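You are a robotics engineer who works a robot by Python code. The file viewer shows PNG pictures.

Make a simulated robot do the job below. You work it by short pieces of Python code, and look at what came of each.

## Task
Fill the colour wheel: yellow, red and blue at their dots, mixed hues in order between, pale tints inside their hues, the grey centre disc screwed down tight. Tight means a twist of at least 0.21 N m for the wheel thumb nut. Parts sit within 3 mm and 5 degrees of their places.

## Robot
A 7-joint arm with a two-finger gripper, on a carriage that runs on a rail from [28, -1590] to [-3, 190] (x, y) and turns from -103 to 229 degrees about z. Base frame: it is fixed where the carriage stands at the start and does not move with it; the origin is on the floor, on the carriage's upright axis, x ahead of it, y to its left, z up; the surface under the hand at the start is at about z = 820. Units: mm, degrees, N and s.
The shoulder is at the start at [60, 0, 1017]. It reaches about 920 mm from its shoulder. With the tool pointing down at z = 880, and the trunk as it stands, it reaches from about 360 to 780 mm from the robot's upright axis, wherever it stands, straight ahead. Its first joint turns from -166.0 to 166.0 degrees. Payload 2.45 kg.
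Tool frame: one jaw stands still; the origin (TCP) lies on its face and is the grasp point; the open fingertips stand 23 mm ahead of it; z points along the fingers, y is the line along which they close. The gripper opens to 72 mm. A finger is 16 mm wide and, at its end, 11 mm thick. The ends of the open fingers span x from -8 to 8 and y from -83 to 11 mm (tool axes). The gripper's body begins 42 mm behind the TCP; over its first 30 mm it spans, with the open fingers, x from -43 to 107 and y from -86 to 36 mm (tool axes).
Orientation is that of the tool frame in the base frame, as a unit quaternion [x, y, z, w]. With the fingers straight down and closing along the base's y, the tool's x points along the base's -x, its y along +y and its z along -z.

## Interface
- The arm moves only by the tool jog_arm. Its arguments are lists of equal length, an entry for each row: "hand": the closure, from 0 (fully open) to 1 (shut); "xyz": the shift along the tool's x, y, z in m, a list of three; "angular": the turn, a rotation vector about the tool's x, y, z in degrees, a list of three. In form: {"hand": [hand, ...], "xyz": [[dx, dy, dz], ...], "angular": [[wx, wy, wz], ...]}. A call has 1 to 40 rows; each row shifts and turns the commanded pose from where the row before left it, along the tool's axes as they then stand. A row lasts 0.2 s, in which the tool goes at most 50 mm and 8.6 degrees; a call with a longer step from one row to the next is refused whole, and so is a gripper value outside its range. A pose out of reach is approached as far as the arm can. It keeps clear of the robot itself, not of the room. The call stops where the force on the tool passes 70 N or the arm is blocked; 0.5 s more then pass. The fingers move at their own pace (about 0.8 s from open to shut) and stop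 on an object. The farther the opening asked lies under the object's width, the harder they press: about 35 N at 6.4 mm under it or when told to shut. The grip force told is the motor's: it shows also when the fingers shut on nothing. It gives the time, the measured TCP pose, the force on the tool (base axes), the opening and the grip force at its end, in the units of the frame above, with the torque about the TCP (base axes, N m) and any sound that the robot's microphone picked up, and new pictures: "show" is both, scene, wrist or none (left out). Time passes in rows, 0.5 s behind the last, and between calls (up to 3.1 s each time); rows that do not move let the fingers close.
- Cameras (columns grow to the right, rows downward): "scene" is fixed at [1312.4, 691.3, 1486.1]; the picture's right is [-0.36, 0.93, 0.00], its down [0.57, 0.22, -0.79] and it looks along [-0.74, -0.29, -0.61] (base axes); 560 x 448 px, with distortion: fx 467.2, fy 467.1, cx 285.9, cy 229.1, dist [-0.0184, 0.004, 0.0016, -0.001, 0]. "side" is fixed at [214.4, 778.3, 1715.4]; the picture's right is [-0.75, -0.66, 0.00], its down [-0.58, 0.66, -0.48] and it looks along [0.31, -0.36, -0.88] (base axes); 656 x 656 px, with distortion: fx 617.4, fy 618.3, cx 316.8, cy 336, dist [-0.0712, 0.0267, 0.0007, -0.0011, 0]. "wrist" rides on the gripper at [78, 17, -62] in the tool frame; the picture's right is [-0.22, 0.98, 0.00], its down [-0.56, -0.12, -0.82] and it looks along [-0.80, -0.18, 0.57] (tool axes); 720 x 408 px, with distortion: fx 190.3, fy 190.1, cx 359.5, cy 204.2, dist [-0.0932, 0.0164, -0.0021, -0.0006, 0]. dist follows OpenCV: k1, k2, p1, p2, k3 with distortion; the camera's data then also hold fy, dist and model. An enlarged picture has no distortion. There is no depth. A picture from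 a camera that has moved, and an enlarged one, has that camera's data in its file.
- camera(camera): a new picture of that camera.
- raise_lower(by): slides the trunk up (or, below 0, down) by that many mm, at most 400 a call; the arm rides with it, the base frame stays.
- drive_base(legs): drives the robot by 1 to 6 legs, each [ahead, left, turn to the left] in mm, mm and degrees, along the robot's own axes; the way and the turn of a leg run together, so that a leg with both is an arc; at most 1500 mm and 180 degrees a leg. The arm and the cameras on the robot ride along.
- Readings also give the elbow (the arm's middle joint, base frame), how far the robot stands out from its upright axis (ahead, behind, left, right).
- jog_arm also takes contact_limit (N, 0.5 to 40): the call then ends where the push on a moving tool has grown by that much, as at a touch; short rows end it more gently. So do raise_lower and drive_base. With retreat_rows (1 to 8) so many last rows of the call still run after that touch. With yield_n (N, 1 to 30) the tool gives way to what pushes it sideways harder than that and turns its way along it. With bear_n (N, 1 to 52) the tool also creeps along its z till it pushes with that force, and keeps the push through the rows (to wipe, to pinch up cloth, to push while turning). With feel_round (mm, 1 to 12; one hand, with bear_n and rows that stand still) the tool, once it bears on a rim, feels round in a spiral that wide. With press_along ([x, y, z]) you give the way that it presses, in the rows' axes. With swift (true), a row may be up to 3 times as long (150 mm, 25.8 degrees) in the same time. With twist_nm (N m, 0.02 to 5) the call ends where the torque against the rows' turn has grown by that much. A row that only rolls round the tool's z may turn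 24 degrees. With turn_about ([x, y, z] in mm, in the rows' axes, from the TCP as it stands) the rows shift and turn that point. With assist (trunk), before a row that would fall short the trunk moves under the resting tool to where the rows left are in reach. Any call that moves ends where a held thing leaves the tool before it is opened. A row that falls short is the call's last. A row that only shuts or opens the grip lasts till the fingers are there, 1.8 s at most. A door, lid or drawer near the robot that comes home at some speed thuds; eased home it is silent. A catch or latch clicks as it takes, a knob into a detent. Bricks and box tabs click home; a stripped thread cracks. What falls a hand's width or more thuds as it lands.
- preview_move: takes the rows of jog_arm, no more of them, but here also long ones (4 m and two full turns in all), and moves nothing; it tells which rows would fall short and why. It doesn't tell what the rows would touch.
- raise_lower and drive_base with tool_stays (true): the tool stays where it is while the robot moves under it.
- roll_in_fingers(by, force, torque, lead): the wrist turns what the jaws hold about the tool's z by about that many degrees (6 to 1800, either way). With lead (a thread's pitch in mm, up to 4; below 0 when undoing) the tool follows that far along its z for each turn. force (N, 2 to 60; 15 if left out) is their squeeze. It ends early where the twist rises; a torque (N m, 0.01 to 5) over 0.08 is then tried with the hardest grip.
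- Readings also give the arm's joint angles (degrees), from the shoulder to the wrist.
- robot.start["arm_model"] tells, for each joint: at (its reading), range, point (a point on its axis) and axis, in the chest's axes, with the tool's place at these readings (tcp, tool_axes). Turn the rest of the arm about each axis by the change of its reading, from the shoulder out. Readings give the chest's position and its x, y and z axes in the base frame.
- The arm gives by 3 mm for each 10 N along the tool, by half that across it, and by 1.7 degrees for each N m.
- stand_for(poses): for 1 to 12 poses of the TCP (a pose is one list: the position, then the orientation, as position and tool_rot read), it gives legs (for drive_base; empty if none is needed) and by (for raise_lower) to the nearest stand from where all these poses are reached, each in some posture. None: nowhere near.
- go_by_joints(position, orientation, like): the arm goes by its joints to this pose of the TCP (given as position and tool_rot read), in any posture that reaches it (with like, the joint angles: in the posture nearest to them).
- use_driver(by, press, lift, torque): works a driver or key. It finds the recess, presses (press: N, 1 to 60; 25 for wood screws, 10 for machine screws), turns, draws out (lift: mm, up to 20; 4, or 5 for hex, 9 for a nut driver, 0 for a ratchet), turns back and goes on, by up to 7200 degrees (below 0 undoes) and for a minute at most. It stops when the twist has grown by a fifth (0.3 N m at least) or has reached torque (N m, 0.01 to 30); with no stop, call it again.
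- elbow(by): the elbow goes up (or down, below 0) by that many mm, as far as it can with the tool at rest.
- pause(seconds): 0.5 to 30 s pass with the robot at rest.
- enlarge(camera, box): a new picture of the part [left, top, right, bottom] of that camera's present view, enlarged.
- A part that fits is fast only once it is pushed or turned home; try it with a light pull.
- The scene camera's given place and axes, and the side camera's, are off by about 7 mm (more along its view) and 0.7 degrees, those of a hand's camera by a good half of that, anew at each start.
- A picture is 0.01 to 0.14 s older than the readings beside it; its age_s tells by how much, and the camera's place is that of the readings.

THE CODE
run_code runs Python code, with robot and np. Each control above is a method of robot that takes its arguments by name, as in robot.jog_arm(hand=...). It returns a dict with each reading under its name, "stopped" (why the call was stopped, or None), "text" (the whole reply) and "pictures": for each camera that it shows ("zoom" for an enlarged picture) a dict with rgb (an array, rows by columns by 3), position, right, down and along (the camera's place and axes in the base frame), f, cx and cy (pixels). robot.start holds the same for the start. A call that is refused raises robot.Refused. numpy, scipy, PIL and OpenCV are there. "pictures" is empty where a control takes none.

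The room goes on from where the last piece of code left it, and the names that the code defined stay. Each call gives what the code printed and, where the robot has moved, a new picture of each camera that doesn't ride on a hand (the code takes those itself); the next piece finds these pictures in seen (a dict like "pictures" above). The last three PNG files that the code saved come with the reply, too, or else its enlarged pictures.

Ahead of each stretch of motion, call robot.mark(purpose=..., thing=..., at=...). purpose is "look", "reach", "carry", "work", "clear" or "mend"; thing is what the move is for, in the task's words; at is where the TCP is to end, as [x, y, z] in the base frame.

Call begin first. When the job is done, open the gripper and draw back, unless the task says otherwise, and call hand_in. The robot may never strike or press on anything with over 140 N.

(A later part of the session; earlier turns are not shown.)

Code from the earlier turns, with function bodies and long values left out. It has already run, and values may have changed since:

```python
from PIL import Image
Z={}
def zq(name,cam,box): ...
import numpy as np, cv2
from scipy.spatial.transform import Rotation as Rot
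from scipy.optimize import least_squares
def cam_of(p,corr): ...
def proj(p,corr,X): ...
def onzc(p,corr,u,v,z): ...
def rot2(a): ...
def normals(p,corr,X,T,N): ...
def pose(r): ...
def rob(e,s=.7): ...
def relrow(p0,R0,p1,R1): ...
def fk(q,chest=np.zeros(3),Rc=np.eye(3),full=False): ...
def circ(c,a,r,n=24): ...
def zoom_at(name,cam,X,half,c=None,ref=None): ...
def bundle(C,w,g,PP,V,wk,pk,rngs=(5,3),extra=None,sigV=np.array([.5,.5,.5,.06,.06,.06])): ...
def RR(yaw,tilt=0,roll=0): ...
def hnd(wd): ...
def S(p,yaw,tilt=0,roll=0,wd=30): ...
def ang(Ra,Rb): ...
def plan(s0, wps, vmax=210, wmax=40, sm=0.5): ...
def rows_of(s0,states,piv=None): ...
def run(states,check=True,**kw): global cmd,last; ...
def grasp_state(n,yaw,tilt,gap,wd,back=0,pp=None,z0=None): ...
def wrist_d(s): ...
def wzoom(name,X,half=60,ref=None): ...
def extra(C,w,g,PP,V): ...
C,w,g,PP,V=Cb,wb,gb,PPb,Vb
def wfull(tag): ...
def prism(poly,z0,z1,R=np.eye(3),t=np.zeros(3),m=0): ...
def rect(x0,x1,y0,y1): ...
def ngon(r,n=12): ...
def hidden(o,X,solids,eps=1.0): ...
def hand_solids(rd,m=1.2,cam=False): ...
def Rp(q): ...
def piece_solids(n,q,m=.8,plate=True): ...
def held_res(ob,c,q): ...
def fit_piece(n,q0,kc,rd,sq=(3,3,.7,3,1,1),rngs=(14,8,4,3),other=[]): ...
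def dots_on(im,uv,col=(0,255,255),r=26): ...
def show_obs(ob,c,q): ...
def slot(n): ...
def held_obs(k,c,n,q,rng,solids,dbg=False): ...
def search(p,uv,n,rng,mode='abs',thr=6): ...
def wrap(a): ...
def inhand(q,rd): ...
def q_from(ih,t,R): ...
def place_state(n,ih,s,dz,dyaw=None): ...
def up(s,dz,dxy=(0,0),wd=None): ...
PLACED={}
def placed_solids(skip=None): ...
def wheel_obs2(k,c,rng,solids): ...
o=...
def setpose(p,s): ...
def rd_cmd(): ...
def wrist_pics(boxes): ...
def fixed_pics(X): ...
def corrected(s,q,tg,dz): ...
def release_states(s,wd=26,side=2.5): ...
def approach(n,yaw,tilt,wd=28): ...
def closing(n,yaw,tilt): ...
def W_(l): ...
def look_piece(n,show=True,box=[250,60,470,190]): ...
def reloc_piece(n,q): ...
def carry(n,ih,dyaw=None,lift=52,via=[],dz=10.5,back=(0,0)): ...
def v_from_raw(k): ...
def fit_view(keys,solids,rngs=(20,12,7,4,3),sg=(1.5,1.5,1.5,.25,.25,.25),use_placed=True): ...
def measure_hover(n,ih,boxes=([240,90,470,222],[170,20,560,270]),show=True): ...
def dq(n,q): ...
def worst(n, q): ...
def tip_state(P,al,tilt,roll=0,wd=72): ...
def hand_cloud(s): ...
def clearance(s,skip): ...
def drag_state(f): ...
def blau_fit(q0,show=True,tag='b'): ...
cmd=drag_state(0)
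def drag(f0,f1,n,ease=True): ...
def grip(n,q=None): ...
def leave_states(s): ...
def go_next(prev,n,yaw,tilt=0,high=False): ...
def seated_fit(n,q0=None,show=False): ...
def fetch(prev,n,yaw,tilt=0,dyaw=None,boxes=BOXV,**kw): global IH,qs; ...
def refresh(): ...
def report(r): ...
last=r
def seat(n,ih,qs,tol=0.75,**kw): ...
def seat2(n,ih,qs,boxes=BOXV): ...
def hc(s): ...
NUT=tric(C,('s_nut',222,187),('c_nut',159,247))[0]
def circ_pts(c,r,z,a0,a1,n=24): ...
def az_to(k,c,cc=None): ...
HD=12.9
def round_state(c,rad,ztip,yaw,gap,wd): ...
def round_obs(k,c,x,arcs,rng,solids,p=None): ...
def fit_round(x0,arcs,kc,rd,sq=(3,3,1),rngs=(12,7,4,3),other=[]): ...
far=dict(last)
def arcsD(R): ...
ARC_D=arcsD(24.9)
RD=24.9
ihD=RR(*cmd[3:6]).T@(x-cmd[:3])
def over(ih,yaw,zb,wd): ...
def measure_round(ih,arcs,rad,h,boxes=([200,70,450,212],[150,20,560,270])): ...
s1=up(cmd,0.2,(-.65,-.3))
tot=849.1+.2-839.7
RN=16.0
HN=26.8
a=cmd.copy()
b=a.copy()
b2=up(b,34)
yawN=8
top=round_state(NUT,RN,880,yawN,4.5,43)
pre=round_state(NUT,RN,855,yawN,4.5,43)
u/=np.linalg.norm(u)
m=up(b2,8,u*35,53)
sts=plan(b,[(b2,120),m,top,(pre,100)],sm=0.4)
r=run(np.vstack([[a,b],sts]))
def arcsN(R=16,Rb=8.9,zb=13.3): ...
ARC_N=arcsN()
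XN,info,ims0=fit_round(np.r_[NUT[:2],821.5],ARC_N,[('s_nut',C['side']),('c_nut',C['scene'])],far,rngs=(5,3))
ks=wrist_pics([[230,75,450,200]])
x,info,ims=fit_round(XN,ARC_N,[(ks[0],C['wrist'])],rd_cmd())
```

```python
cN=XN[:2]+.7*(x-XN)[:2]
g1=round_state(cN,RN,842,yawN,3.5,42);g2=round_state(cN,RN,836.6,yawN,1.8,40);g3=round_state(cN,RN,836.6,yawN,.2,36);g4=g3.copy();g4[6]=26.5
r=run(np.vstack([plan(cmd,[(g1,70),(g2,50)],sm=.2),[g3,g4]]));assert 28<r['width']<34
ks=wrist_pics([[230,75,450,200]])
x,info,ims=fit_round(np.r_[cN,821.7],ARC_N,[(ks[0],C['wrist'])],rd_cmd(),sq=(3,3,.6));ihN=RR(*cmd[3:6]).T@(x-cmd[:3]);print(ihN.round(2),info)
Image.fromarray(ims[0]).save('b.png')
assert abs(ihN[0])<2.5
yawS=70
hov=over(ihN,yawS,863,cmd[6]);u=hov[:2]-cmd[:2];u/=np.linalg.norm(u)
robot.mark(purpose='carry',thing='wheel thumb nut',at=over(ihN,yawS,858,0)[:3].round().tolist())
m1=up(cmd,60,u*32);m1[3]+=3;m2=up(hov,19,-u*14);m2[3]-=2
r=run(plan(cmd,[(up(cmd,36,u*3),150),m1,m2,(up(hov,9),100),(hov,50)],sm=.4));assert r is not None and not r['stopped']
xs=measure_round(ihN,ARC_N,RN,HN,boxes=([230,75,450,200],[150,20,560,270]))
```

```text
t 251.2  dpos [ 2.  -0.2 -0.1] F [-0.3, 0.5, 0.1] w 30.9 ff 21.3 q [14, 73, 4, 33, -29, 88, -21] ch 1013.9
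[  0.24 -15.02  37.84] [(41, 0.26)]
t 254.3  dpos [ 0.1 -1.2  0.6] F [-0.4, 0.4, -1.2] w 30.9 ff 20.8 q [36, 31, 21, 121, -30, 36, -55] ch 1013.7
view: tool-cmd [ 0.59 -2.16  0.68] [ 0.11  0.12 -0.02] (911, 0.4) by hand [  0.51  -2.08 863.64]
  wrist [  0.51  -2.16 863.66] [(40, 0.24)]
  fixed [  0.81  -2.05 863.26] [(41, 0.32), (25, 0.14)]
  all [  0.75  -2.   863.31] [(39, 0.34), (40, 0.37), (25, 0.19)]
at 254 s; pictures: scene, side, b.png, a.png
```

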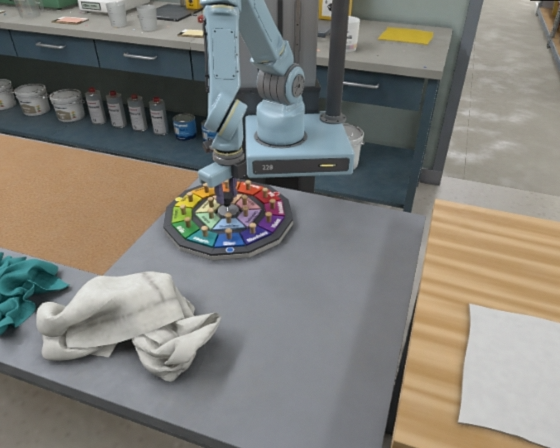

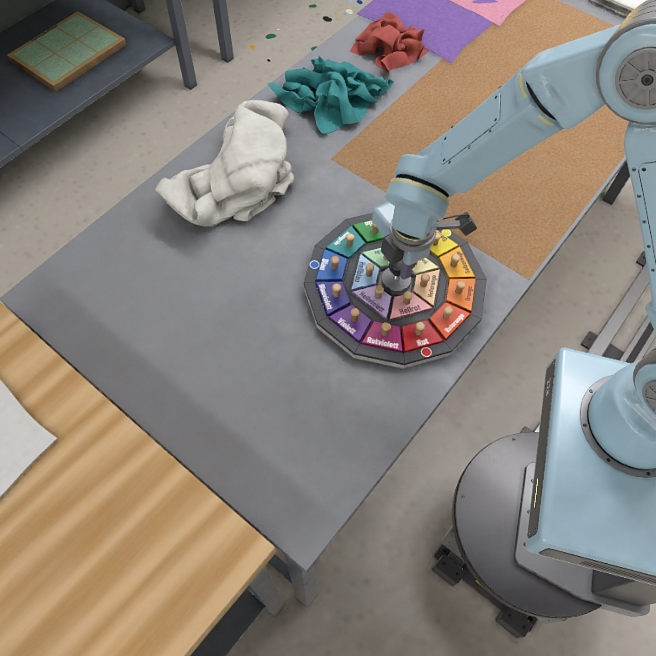

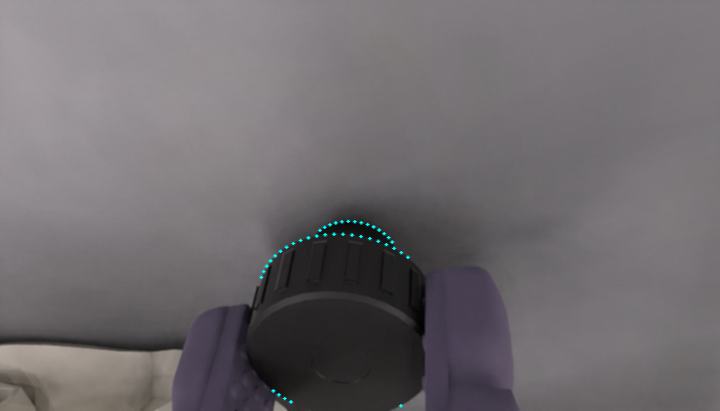

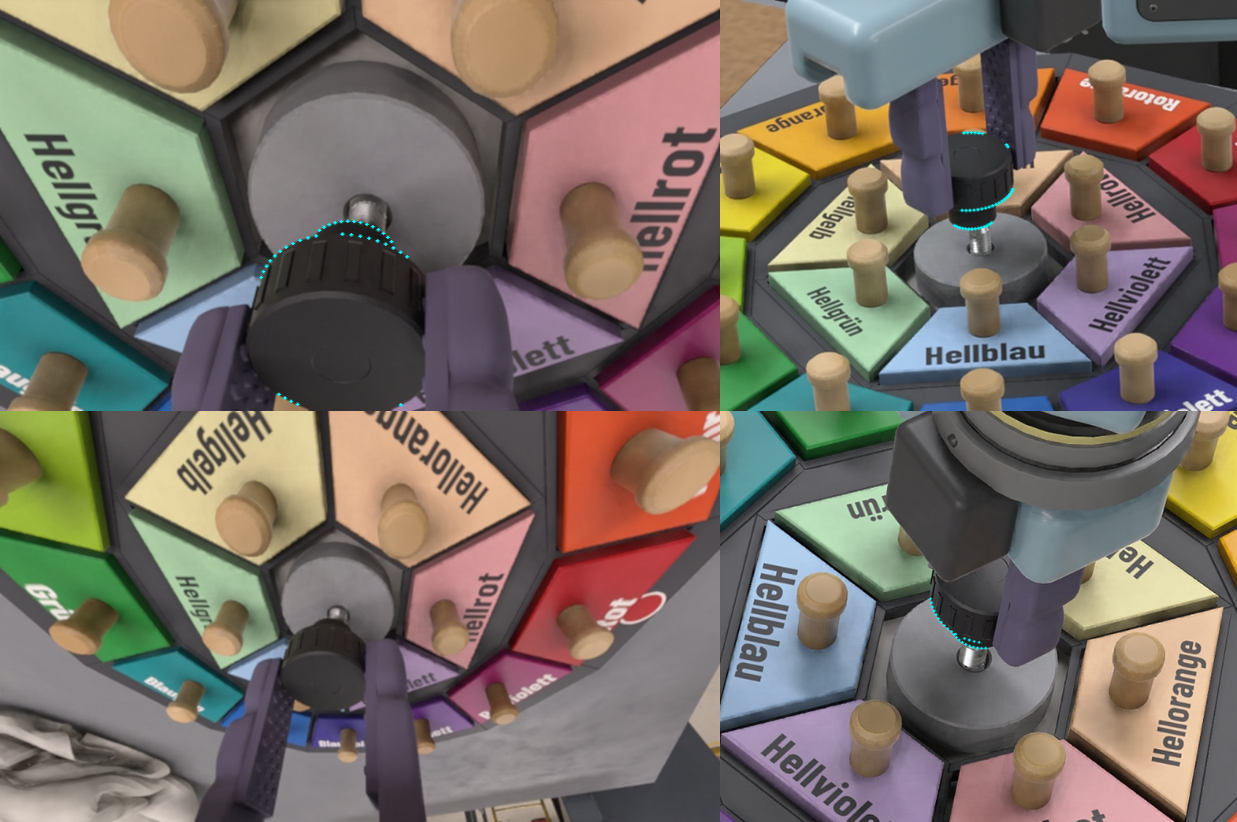

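```python
BOXNUT=([230,85,450,210],[150,20,560,270])
e=(xs[0]+xs[-1])/2-np.r_[w[:2],860.4]
r=run([up(cmd,-e[2],-e[:2]*.95)],check=False)
xs=measure_round(ihN,ARC_N,RN,HN,boxes=BOXNUT)
```

```text
t 254.8  dpos [0.1 0.1 1.2] F [-0.6, 0.5, -0.3] w 30.9 ff 20.9 q [36, 31, 20, 121, -30, 36, -54] ch 1013.6
view: tool-cmd [ 0.8  -2.25  0.76] [ 0.08  0.13 -0.07] (830, 0.36) by hand [  0.11  -0.28 860.65]
  wrist [  0.11  -0.37 860.72] [(50, 0.18)]
  fixed [  0.38  -0.19 860.17] [(42, 0.38), (27, 0.18)]
  all [  0.38  -0.11 860.29] [(48, 0.32), (42, 0.4), (27, 0.14)]
at 255 s; pictures: scene, side, a.png
```

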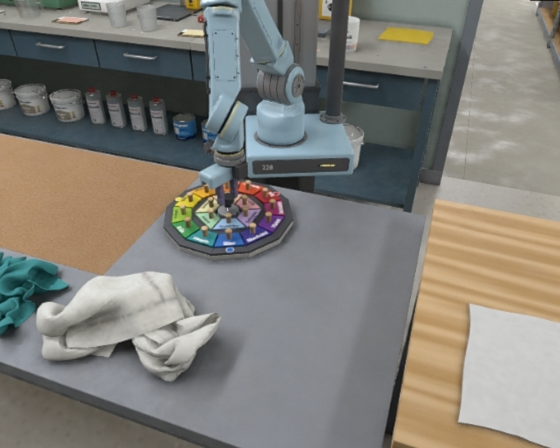

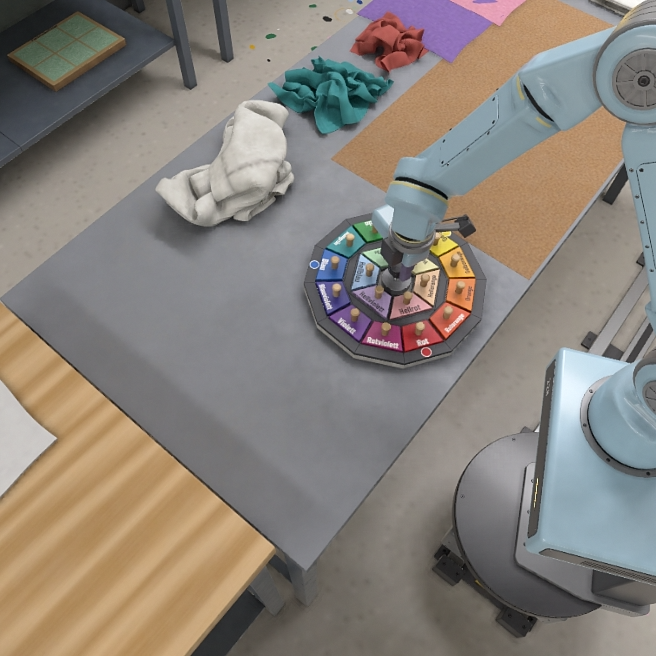

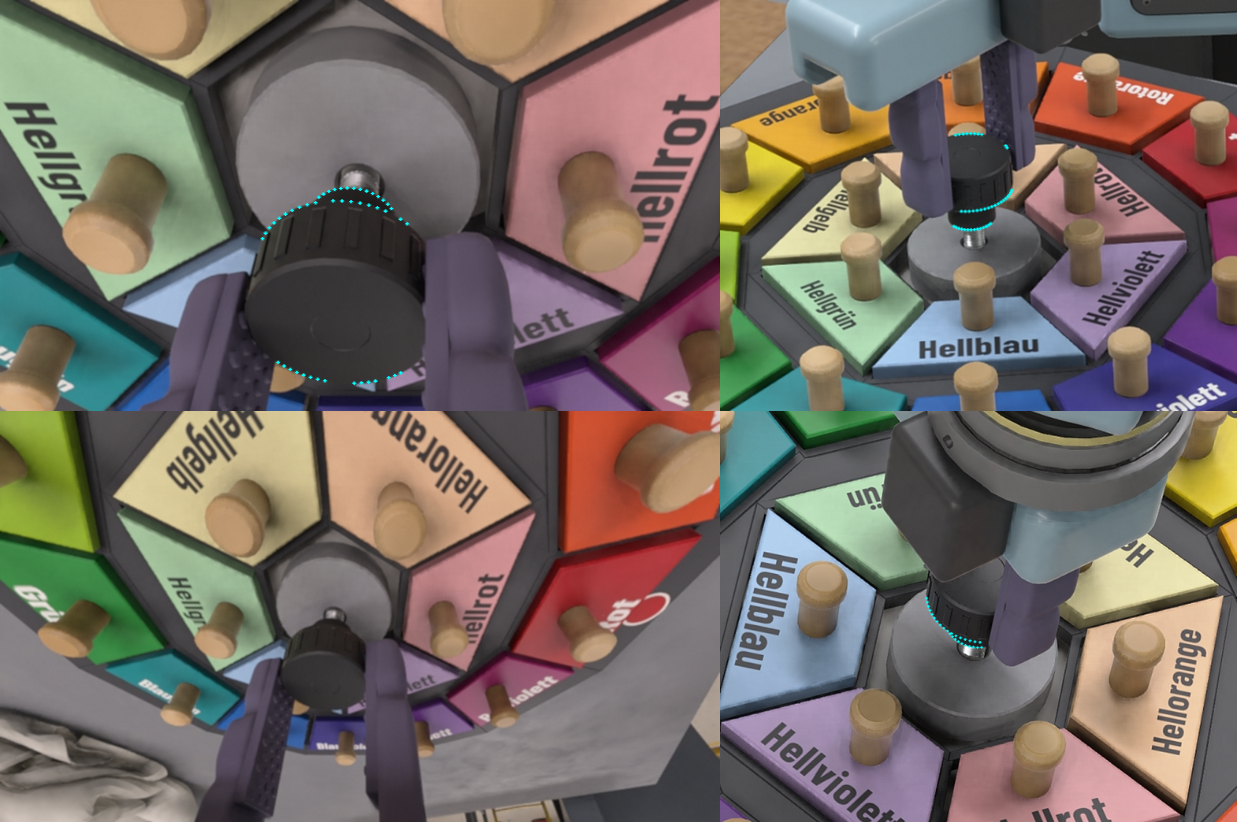

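```python
s1=up(cmd,-0.5,(-.25,.1))
z_before=last['position'][2]
r=run([s1]+[up(s1,-d) for d in (1,2,3,4,5,6,7,8)],check=False,contact_limit=3)
print(r['torque'])
if r['stopped']: cmd[2]=r['position'][2]-0.5
xs=measure_round(ihN,ARC_N,RN,HN,boxes=BOXNUT)
```

```text
t 256.9 stopped in row 8: the force on the tool changed by as much as was asked; the commanded pose now lies on the row's line, as far along as the tool got dpos [-0.6  0.   3.9] F [0.4, -0.4, -1.0] w 30.9 ff 20.4 q [35, 32, 20, 122, -30, 34, -53] ch 1013.6
[-0.05, -0.03, -0.05]
view: tool-cmd [ 0.63 -1.99 -0.53] [ 0.04  0.12 -0.02] (772, 0.35) by hand [ -0.3    0.07 854.29]
  wrist [ -0.35  -0.1  854.25] [(55, 0.21)]
  fixed [ -0.12   0.4  853.83] [(39, 0.32), (27, 0.11)]
  all [ -0.08   0.26 853.73] [(53, 0.51), (40, 0.34), (27, 0.28)]
at 257 s; pictures: scene, side, a.png
```

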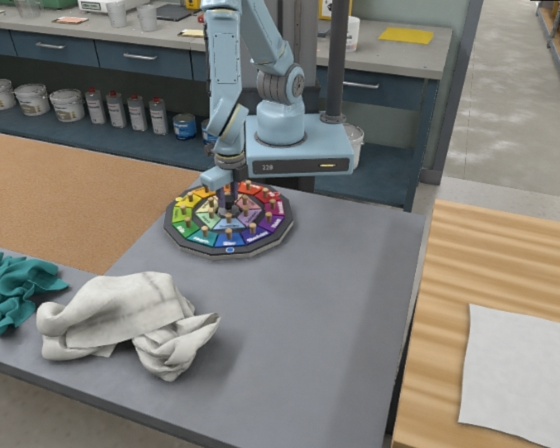

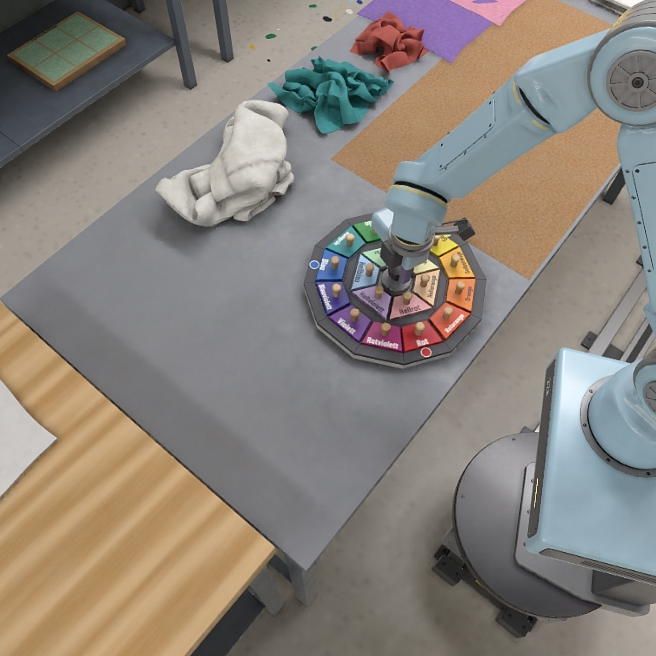

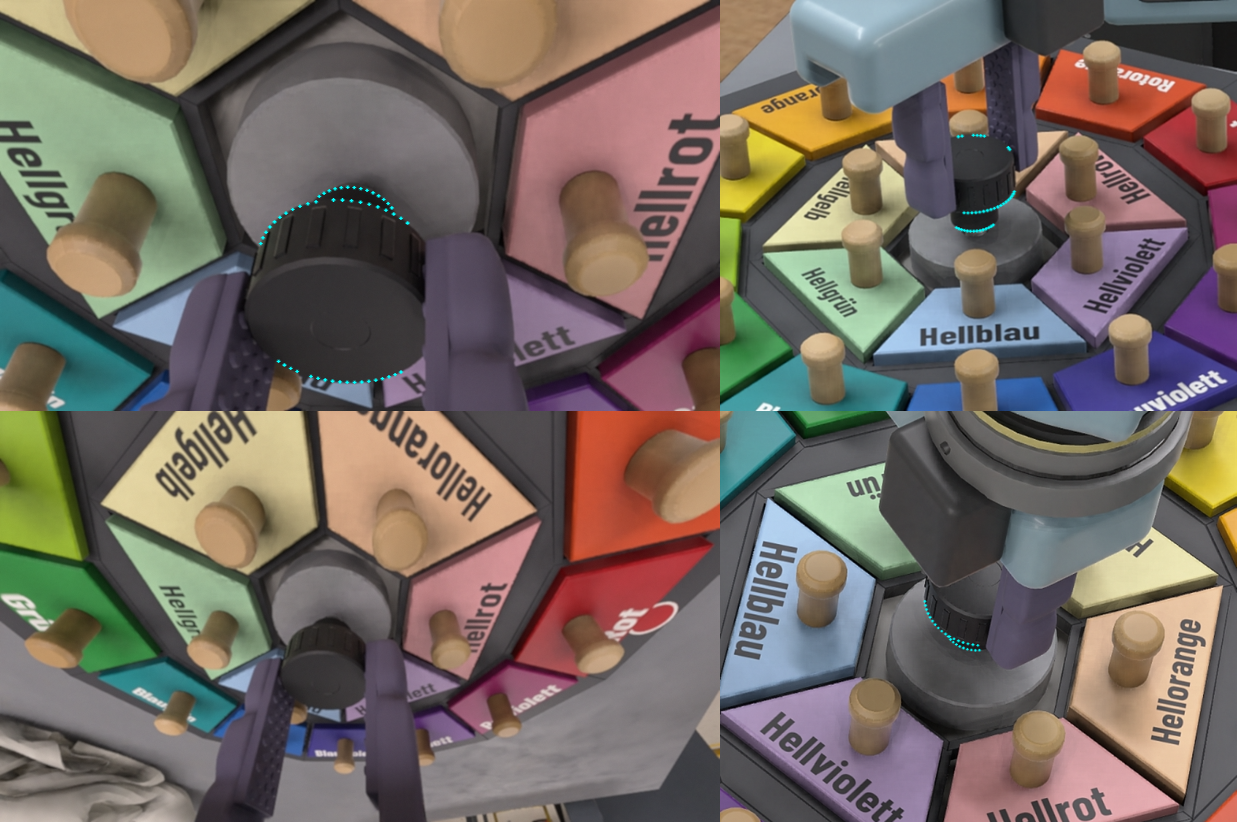

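```python
robot.mark(purpose='work',thing='wheel thumb nut',at=up(cmd,-5.6)[:3].round().tolist())
r=robot.roll_in_fingers(by=720,force=15,torque=0.3,lead=1.25);last=r
print(r['text'])
def resync():
    global cmd
    t,R=pose(last);yaw=np.degrees(np.arctan2(-R[1,0],-R[0,0]));cmd=S(t,yaw,0,0,last['width'])
resync();print(cmd.round(1),(cmd[:3]-RR(cmd[3])[:,1]*cmd[6]/2).round(1))
def nut_now(z0):
    x,info,ims=fit_round(np.r_[w[:2],z0],ARC_N,fixed_pics(np.r_[w[:2],z0+8]),last,sq=(.5,.5,3),rngs=(8,4,3),other=placed_solids());print('nut',(x-np.r_[w[:2],0]).round(2),info)
    ks=wrist_pics([BOXNUT[0]])
    Image.fromarray(np.hstack([ims[0],ims[1][105:550]])).save('a.png');Image.fromarray(Z[ks[0]]['rgb']).save('b.png');return x
xn=nut_now(851.4)
```

```text
time_s: 282.6
position: [457.4, 210.9, 903.3]
tool_rot: [0.495, 0.869, -0.001, 0.008]
contact_force: [-0.5, 0.8, 2.3]
torque: [0.02, -0.01, 0.0]
width: 71.7
finger_force: 0.0
joint angles: [5.8, 29.5, -23.9, 125.2, 14.6, 33.3, 28.5]
elbow: [274.2, 274.4, 1348.2]
trunk travel left (down, up): [-496.0, 94.0]
robot x, y, heading: [-1.9, 184.9, 24.9]
stands out: [491.0, 917.0, 244.0, 1866.0]
chest position: [-3.6, 188.0, 1013.6]
chest axes: [[0.9068, 0.4215, 0.0], [-0.4215, 0.9068, 0.0], [0.0, 0.0, 1.0]]
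stopped: the force on the tool changed by as much as was asked; the commanded pose is now the measured one
fingers rolled: 310.0
strokes: 2
[457.4 210.9 903.3 -59.3   0.    0.   71.7] [426.6 192.6 903.3]
nut [  0.11   0.55 851.97] [(47, 1.21), (13, 0.97)]
at 283 s; pictures: scene, side, a.png, b.png
```

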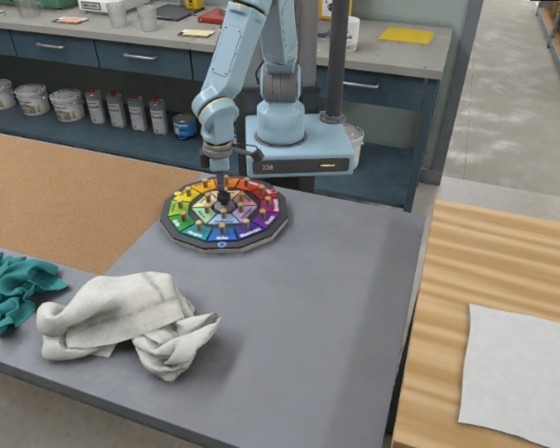

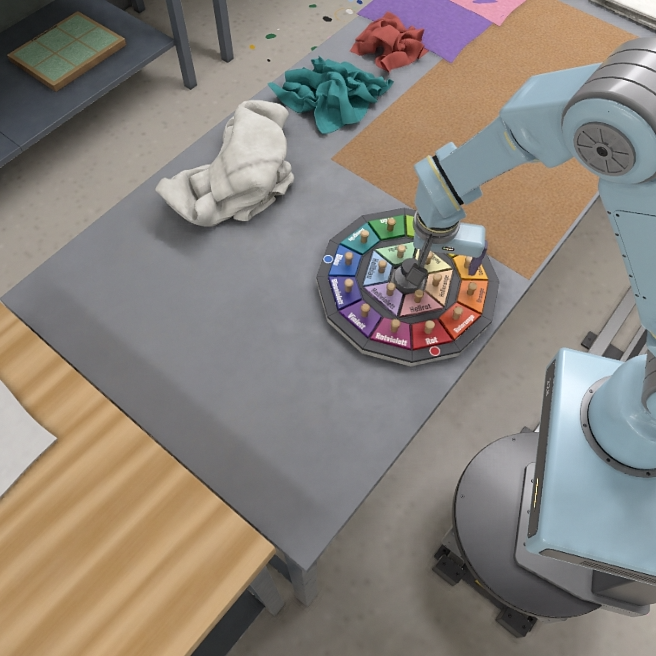

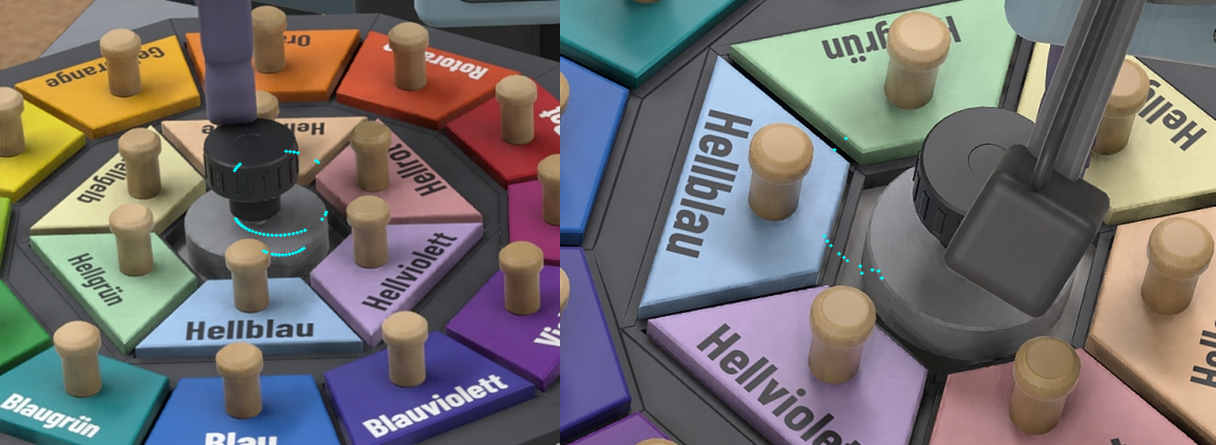

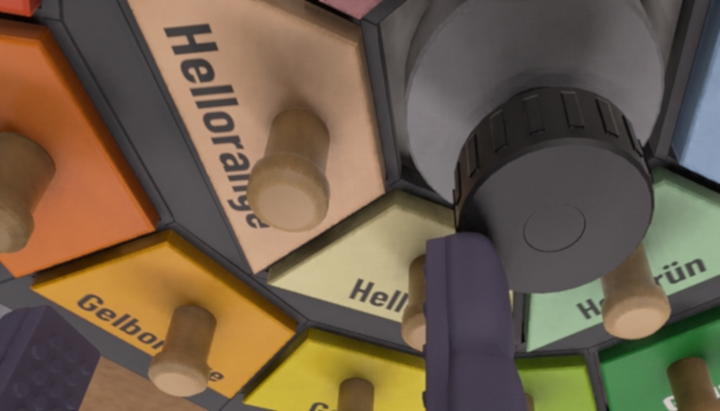

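```python
zq('S_now','side',[305,190,510,380]);zq('C_now','scene',[150,160,300,280])
Image.fromarray(Z['S_now']['rgb']).save('a.png');Image.fromarray(cv2.resize(Z['C_now']['rgb'],None,fx=1.6,fy=1.6,interpolation=cv2.INTER_CUBIC)).save('b.png')
p=robot.camera(camera='wrist')['pictures']['wrist'];Image.fromarray(cv2.resize(p['rgb'],None,fx=1.6,fy=1.6,interpolation=cv2.INTER_CUBIC)).save('c.png')
print({k:v for k,v in r.items() if k not in('text','pictures')})
print(np.degrees(Rot.from_matrix(pose(r)[1]@RR(cmd[3]).T).as_rotvec()))
```

```text
{'stopped': 'the force on the tool changed by as much as was asked; the commanded pose is now the measured one', 'time_s': 282.6, 'position': [457.4, 210.9, 903.3], 'tool_rot': [0.495, 0.869, -0.001, 0.008], 'contact_force': [-0.5, 0.8, 2.3], 'torque': [0.02, -0.01, 0.0], 'width': 71.7, 'finger_force': 0.0, 'joint angles': [5.8, 29.5, -23.9, 125.2, 14.6, 33.3, 28.5], 'elbow': [274.2, 274.4, 1348.2], 'trunk travel left (down, up)': [-496.0, 94.0], 'robot x, y, heading': [-1.9, 184.9, 24.9], 'stands out': [491.0, 917.0, 244.0, 1866.0], 'chest position': [-3.6, 188.0, 1013.6], 'chest axes': [[0.9068, 0.4215, 0.0], [-0.4215, 0.9068, 0.0], [0.0, 0.0, 1.0]], 'fingers rolled': 310.0, 'strokes': 2}
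[-0.55326477 -0.73975134  0.00263683]
at 283 s; pictures: a.png, b.png, c.png
```

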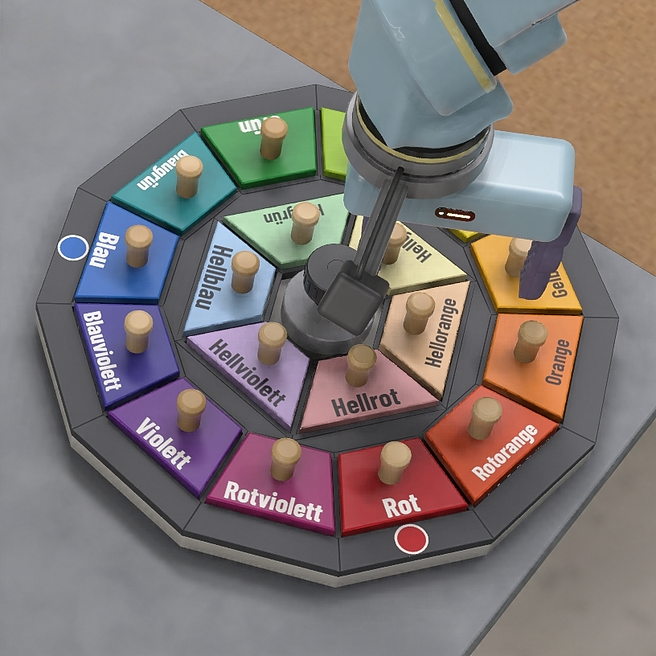

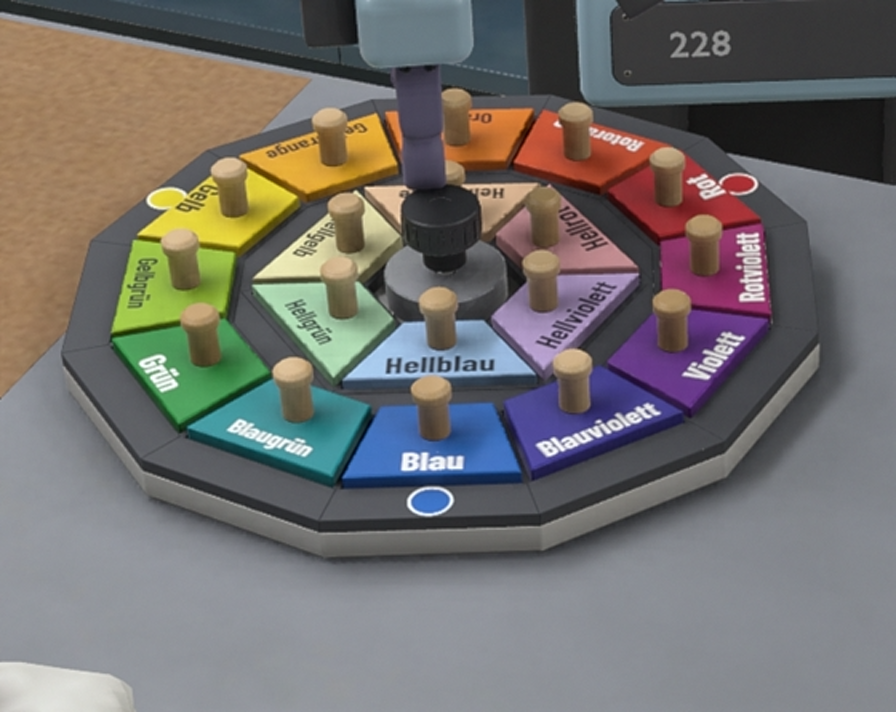

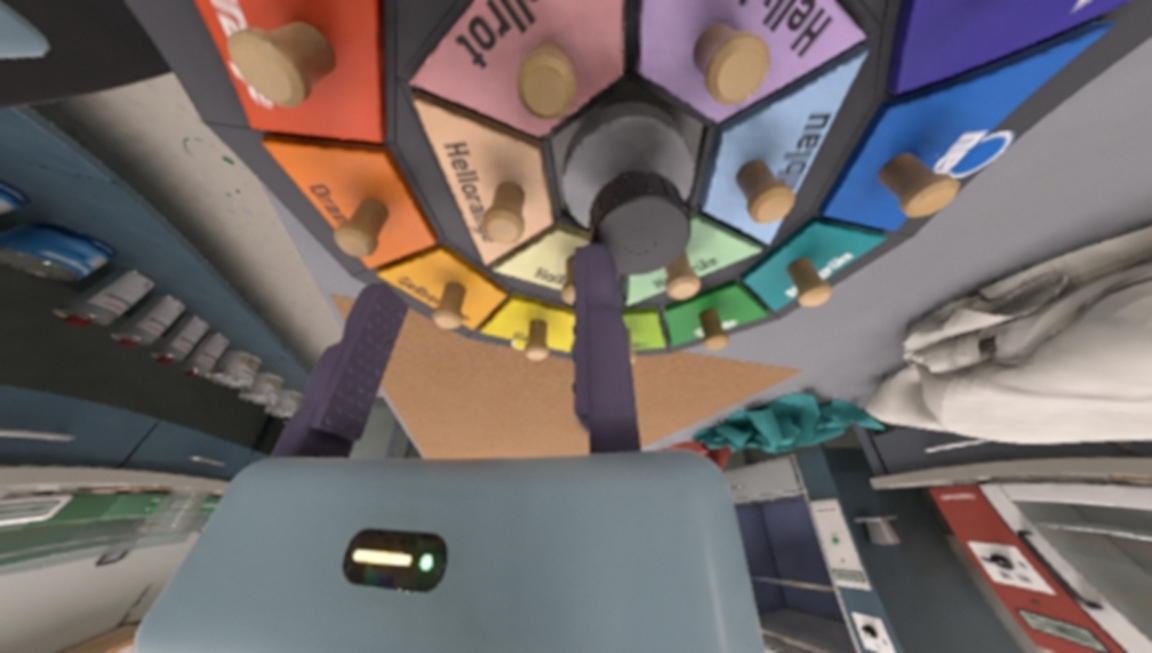

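```python
W0=w.copy()
REL={n:np.r_[rot2(-w[2])@(q[:2]-w[:2]),q[2],q[3]-w[2]] for n,q in PLACED.items()}
def set_wheel(x):
    global w
    w=w.copy();w[:3]=x
    for n,q in REL.items(): PLACED[n]=np.r_[rot2(w[2])@q[:2]+w[:2],q[2],q[3]+w[2],0,0]
def find_dots(x0):
    # centres of the three coloured dots in sharp enlargements
    out=[]
    for a,col in ((-120,'y'),(0,'b'),(120,'r')):
        X=np.r_[x0[:2]+rot2(x0[2]+a)@[142.5,0],w[3]]
        for k,c in fixed_pics(X):
            p=Z[k];o,_=cam_of(p,c)
            if hidden(o,X[None],hand_solids(last,3,cam=True)+[s for n,q in PLACED.items() for s in piece_solids(n,q,3,plate=False)])[0]: continue
            out.append((k,c,a,X))
    return out
def fit_wheel(x0,rngs=(12,6,3)):
    x=np.array(x0,float);set_wheel(x);dd=find_dots(x)
    aa=np.radians(np.arange(0,360,12));Nn=np.c_[np.cos(aa),np.sin(aa),0*aa];Tt=np.c_[-np.sin(aa),np.cos(aa),0*aa]
    pts=lambda y,a:np.r_[y[:2]+rot2(y[2]+a)@[y[3],0],w[3]]+Nn*y[4]
    y=np.r_[x,142.5,8.0]
    for rng in rngs:
        obs=[]
        for k,c,a,_ in dd:
            X=pts(y,a);uv,nn=normals(Z[k],c,X,Tt,Nn);qq,ok=search(Z[k],uv,nn,rng,'down',thr=25);o,_=cam_of(Z[k],c)
            ok&=~hidden(o,X,placed_solids()+hand_solids(last,2,cam=True));obs.append((k,c,a,qq,nn,ok))
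        f=lambda y:np.concatenate([rob(((proj(Z[k],c,pts(y,a))-qq)*nn).sum(1)[ok],max(1,rng/3)) for k,c,a,qq,nn,ok in obs]+[(y[3:]-[142.5,8.0])/.3])
        y=least_squares(f,y).x
    set_wheel(y[:3]);print('wheel',y.round(2),'moved',(y[:3]-W0[:3]).round(2),[(k[0],a,int(ok.sum())) for k,c,a,qq,nn,ok in obs],np.median(abs(f(y))).round(2));return y[:3]
bl=onzc(Z['S_now'],C['side'],73,248,w[3]);rd_=onzc(Z['S_now'],C['side'],411,540,w[3])
th=np.degrees(np.arctan2(*(rd_-bl)[1::-1]))-150;c0=bl[:2]-rot2(th)@[142.5,0];print(c0,th)
xw=fit_wheel(np.r_[c0,th])
xn=nut_now(853)
```

```text
[473.97957735 226.04450561] 23.72150056211575
wheel [474.21 225.59  23.78 142.43   8.56] moved [-13.99 -17.28  -3.34] [('C', -120, 20), ('C', 0, 30), ('S', 0, 27), ('C', 120, 19), ('S', 120, 30)] 0.53
nut [ -0.11   0.21 852.67] [(59, 0.45), (1, 0.15)]
at 283 s; pictures: a.png, b.png
```

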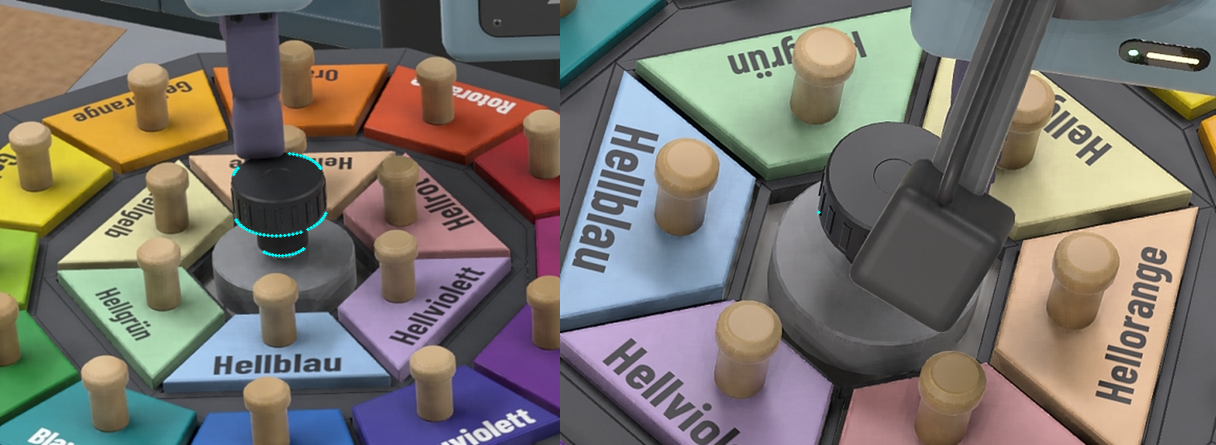

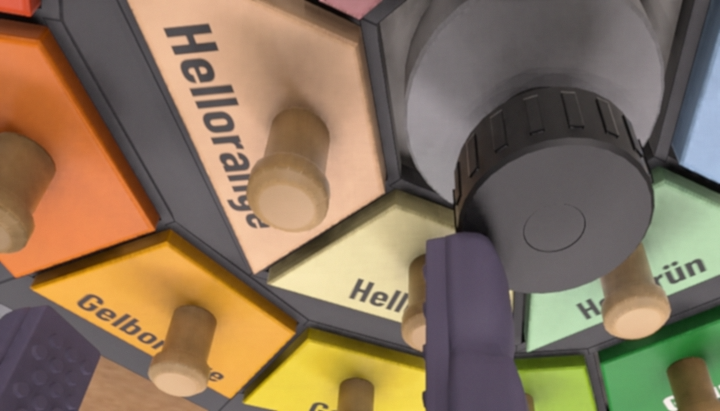

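```python
def tool_by_view(R0=None,body=None):
    ks=wrist_pics([[230,85,450,210],[150,20,560,270]]);rd=rd_cmd()
    body=[prism(ngon(RN,16),0,HN,np.eye(3),np.r_[w[:2],xn[2]],2.5),prism(ngon(25,16),0,HD,np.eye(3),np.r_[w[:2],835.3],1.5)]
    v,wo,info=fit_view(ks,hand_solids(rd,2)+body,sg=(1.5,1.5,1.5,.7,.7,.7))
    o0,Ra=cam_of(Z[ks[0]],C['wrist']);o1,Rb=cam_of(Z[ks[0]],C['wrist']+v);M=Rb.T@Ra
    t=o1+M@(cmd[:3]-o0);Rt=M@RR(*cmd[3:6])
    print('view: tool-cmd',(t-cmd[:3]).round(2),np.degrees(Rot.from_matrix(M).as_rotvec()).round(2),info);return t,Rt,ks,v
tv,Rv,ks,v=tool_by_view()
tr,Rr=pose(last)
Rnow=Rot.from_matrix([Rv,Rr]).mean().as_matrix()
def nut_state(yaw,wd,zb,gap=None,c=None):
    c=w[:2] if c is None else c
    off=15.2 if gap is None else 15.2+gap
    return S(np.r_[c[:2],zb+37.8]+RR(yaw)[:,1]*off,yaw,0,0,wd)
zb=xn[2]
lift=up(cmd,6);top=nut_state(5,44,zb+18.5,gap=6);dn=nut_state(48,40,zb,gap=4.3)
sts=plan(cmd,[(lift,40),(top,60),(dn,50)],sm=.3)
for s in sts: print(s.round(1),(s[:3]-RR(s[3])[:,1]*s[6]/2-np.r_[w[:2],23]).round(1))
print('nut top',zb+HN)
```

```text
view: tool-cmd [-0.55 -0.03 -0.19] [-0.72 -0.73  0.07] (919, 0.72)
[457.4 211.  905.8 -59.2   0.    0.   71.6] [-47.5 -33.  882.8]
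[458.3 213.1 909.  -55.3   0.    0.   70. ] [-44.7 -32.4 886. ]
[460.1 217.3 909.2 -47.7   0.    0.   66.7] [-38.8 -30.7 886.2]
[461.9 221.7 909.2 -39.9   0.    0.   63.3] [-32.6 -28.2 886.2]
[463.7 226.1 909.2 -32.1   0.    0.   60. ] [-26.4 -24.9 886.2]
[465.5 230.4 909.1 -24.3   0.    0.   56.6] [-20.3 -21.  886.1]
[467.4 234.8 909.1 -16.5   0.    0.   53.3] [-14.4 -16.4 886.1]
[469.2 239.1 909.   -8.7   0.    0.   49.9] [ -8.8 -11.1 886. ]
[471.  243.5 909.   -0.9   0.    0.   46.5] [ -3.6  -5.4 886. ]
[471.4 245.8 907.8   7.    0.    0.   44.1] [ -0.1  -1.6 884.8]
[469.5 244.9 904.8  14.8   0.    0.   43.1] [  0.8  -1.5 881.8]
[467.2 243.4 901.4  22.6   0.    0.   42.4] [  1.1  -1.7 878.4]
[464.9 241.9 898.   30.4   0.    0.   41.6] [  1.2  -1.6 875. ]
[462.6 240.5 894.7  38.2   0.    0.   40.9] [  1.   -1.2 871.7]
[460.5 239.1 891.6  45.3   0.    0.   40.2] [  0.6  -0.6 868.6]
[459.7 238.6 890.5  48.    0.    0.   40. ] [  0.4  -0.3 867.5]
nut top 879.4699546339633
at 283 s; pictures: 784_zoom.png, 785_zoom.png
```

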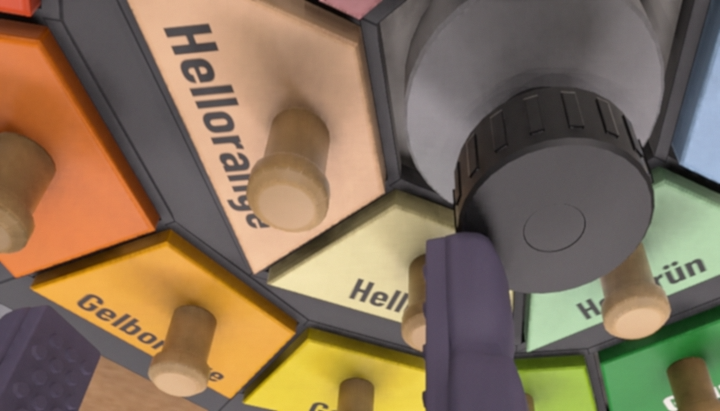

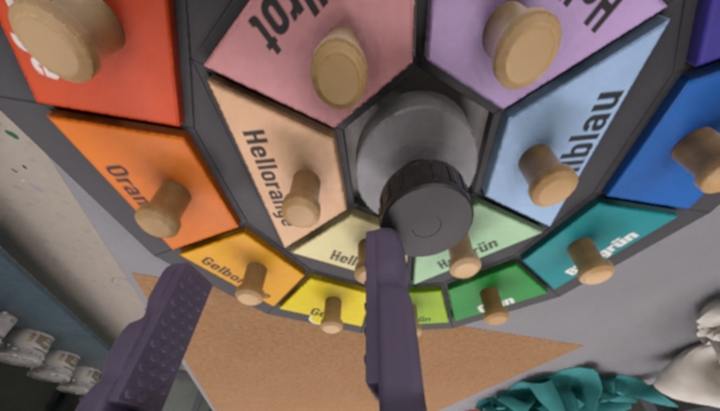

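```python
robot.mark(purpose='mend',thing='wheel thumb nut',at=dn[:3].round().tolist())
rw=rows_of(cmd,sts);rw['xyz'][0],rw['angular'][0]=relrow((tv+tr)/2,Rnow,sts[0][:3],RR(*sts[0][3:6]))
print(robot.preview_move(**rw)['text'],max(np.linalg.norm(a) for a in rw['angular']))
k=11
r=robot.jog_arm(**{a:b[:k] for a,b in rw.items()});cmd=sts[k-1].copy();last=r;report(r)
tv,Rv,ks,v=tool_by_view()
e=tv-cmd[:3]
assert np.linalg.norm(e[:2])<3 and not r['stopped']
r=run(sts[k:],check=False)
tv,Rv,ks,v=tool_by_view()
x,info,ims=fit_round(np.r_[w[:2],zb],ARC_N,[(ks[0],C['wrist']+v)],dict(last,position=tv),sq=(1,1,1));print('nut',(x-np.r_[w[:2],0]).round(2),info,'in tool',(Rv.T@(x-tv)).round(2))
Image.fromarray(ims[0]).save('a.png')
print(robot.preview_move(**rows_of(cmd,[nut_state(y,40,zb,4.3) for y in list(range(60,121,20))+list(range(100,-161,-20))]))['text'])
```

```text
every row is in reach 7.816280503448612
t 285.2  dpos [-0.2  0.   0. ] F [-0.6, 0.0, 0.0] w 43.1 ff 0.1 q [18, 29, -4, 122, -6, 34, -22] ch 1013.8
view: tool-cmd [ 0.15 -0.89 -0.54] [-0.08  0.46 -0.28] (899, 0.49)
t 286.6  dpos [ 1.1  1.9 -0.3] F [-0.1, -0.1, -0.3] w 39.8 ff 0.0 q [26, 30, 5, 124, -14, 31, -46] ch 1013.8
view: tool-cmd [ 1.09 -0.78 -0.04] [-0.19  0.5   0.09] (786, 0.63)
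nut [ -0.69  -0.34 853.36] [(67, 0.26)] in tool [  0.59 -18.04  37.  ]
every row is in reach
at 287 s; pictures: scene, side, a.png
```

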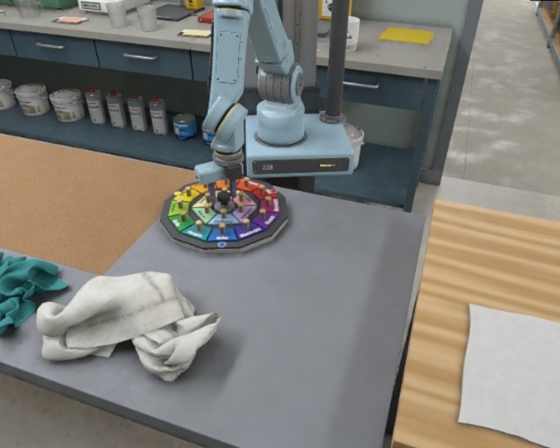

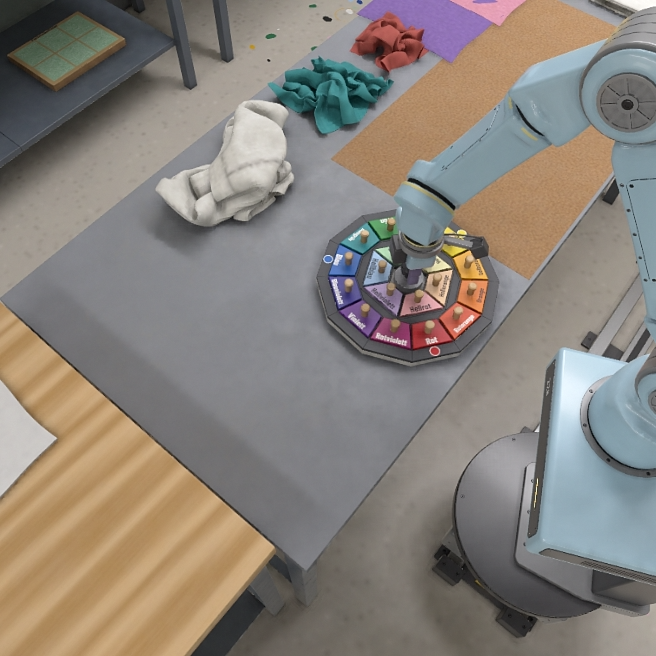

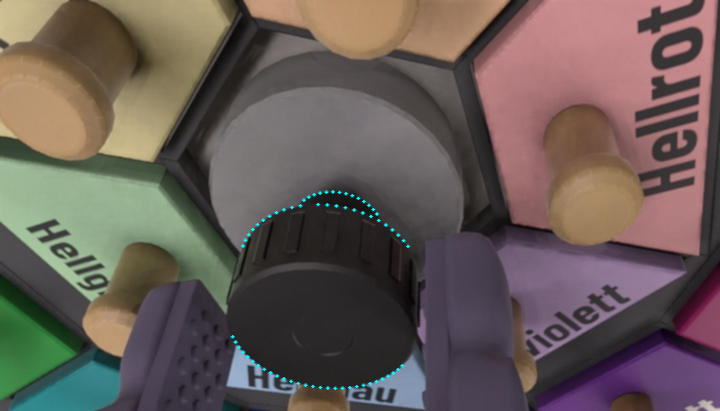

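```python
def steps(total,mx):
    n=int(np.ceil(abs(total)/mx))+1;wt=np.ones(n);wt[0]=wt[-1]=.5
    return total*wt/wt.sum()
def nut_rows(rows,about,**kw):
    # rows: (opening, shift in mm, roll in degrees), about the nut's axis
    global cmd,last
    r=robot.jog_arm(hand=[hnd(a) for a,b,c in rows],xyz=[[float(x)/1000 for x in b] for a,b,c in rows],angular=[[0,0,float(c)] for a,b,c in rows],turn_about=[0,float(about),0],**kw)
    for a,b,c in rows:
        R=RR(cmd[3]);P=cmd[:3]+R@[0,about,0]+R@np.array(b,float);cmd=S(P-RR(cmd[3]-c)@[0,about,0],cmd[3]-c,0,0,a)
    last=r;report(r);print('   torque',r['torque'],'yaw cmd',round(cmd[3],1),'read',round(yaw_of(r),1));return r
def yaw_of(r):
    R=pose(r)[1];return float(np.degrees(np.arctan2(-R[1,0],-R[0,0])))
def nut_in_tool(exp):
    ks=wrist_pics([[230,85,450,210]]);R=RR(*cmd[3:6])
    x,info,ims=fit_round(cmd[:3]+R@exp,ARC_N,[(ks[0],C['wrist'])],rd_cmd(),sq=(2,2,1));Image.fromarray(ims[0]).save('b.png')
    o=R.T@(x-cmd[:3])-[.2,.4,0];print('nut in tool',o.round(2),info);return o
O3=(0,0,0);WOPEN=40;WRUN=28.3
robot.mark(purpose='work',thing='wheel thumb nut',at=nut_state(-150,28,848.2)[:3].round().tolist())
r=nut_rows([(WOPEN,(.4,1.0,0),0)]+[(WOPEN,O3,s) for s in steps(-72,20)],-19.5)
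o=nut_in_tool(np.array([0,-19.5,37.]))
def close_rows(o,wd,dz=0): return [(34,(o[0],o[1]+15.6,dz),0),(wd,O3,0)]
r=nut_rows(close_rows(o,WRUN),-15.6)
assert 29.5<r['width']<33
r=nut_rows([(WRUN,O3,s) for s in steps(270,16)],-15.6,twist_nm=0.15)
xw=fit_wheel(w[:3]);xn=nut_now(851.8)
```

```text
Traceback (most recent call last):
  File "code76", line 19, in <module>
    r=nut_rows([(WOPEN,(.4,1.0,0),0)]+[(WOPEN,O3,s) for s in steps(-72,20)],-19.5)
  File "code76", line 7, in nut_rows
    r=robot.jog_arm(hand=[hnd(a) for a,b,c in rows],xyz=[[float(x)/1000 for x in b] for a,b,c in rows],angular=[[0,0,float(c)] for a,b,c in rows],turn_about=[0,float(about),0],**kw)
Refused: row 2 steps farther than a row can; nothing moved
at 287 s; pictures: scene, side
```

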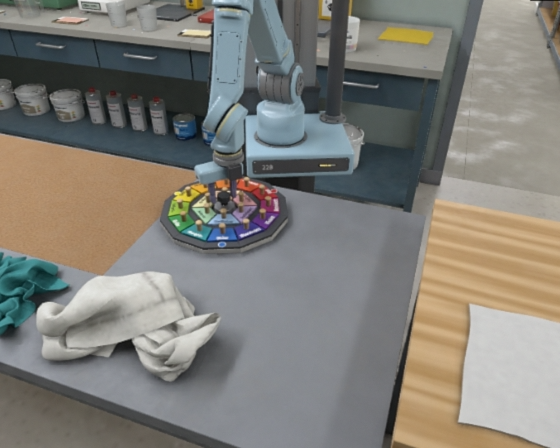

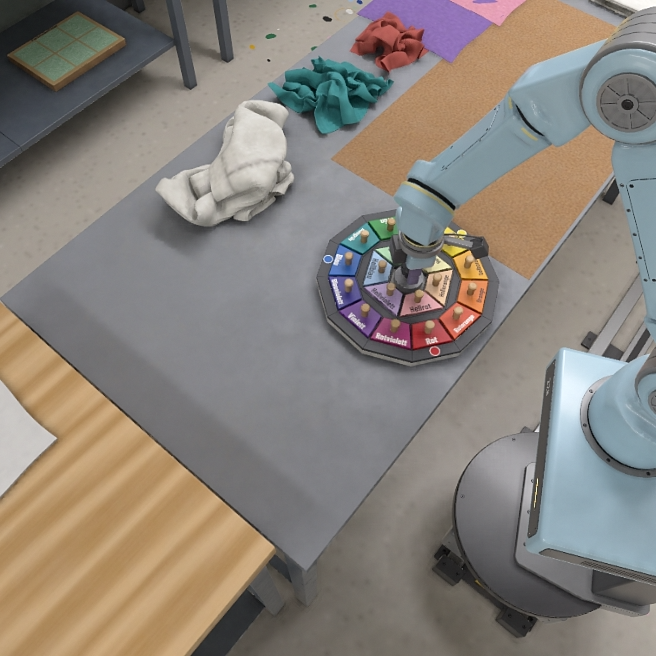

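```python
def turn_rows(deg,wd,mx=8.4): return [(wd,(0,0,1.25*s/360),s) for s in steps(deg,mx)]
r=nut_rows([(WOPEN,(.4,1.0,0),0)]+[(WOPEN,O3,s) for s in steps(-72,8.4)],-19.5)
o=nut_in_tool(np.array([0,-19.5,37.]))
def close_rows(o,wd,dz=0): return [(34,(o[0],o[1]+15.6,dz),0),(wd,O3,0)]
r=nut_rows(close_rows(o,WRUN),-15.6)
assert 29.5<r['width']<33
r=nut_rows(turn_rows(275,WRUN),-15.6,twist_nm=0.15)
xw=fit_wheel(w[:3]);xn=nut_now(851.8)
```

```text
t 289.2  dpos [ 1.9  1.3 -0.3] F [0.8, 0.5, 0.1] w 39.8 ff 0.1 q [44, 32, 24, 125, -35, 33, -103] ch 1013.8
   torque [0.0, 0.04, 0.02] yaw cmd 120.0 read 119.8
nut in tool [ -0.31 -19.51  36.85] [(67, 0.38)]
t 290.0  dpos [ 0.6  0.5 -0.2] F [-0.5, -0.2, -0.2] w 31.3 ff 10.2 q [43, 32, 24, 124, -35, 33, -102] ch 1013.7
   torque [0.0, 0.02, -0.01] yaw cmd 120.0 read 119.8
t 300.7  dpos [-0.9  0.6 -0.6] F [-2.5, -1.9, -0.3] w 30.9 ff 13.0 q [-12, 42, -50, 121, 38, 48, 95] ch 1013.8
   torque [0.03, -0.03, 0.09] yaw cmd -155.0 read -154.7
wheel [474.29 225.71  23.79 142.44   8.55] moved [-13.91 -17.17  -3.34] [('C', -120, 19), ('C', 0, 30), ('S', 0, 27), ('C', 120, 19), ('S', 120, 30)] 0.51
nut [ -0.04   0.28 851.88] [(65, 0.42), (0, 0)]
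at 301 s; pictures: scene, side, a.png, b.png
```

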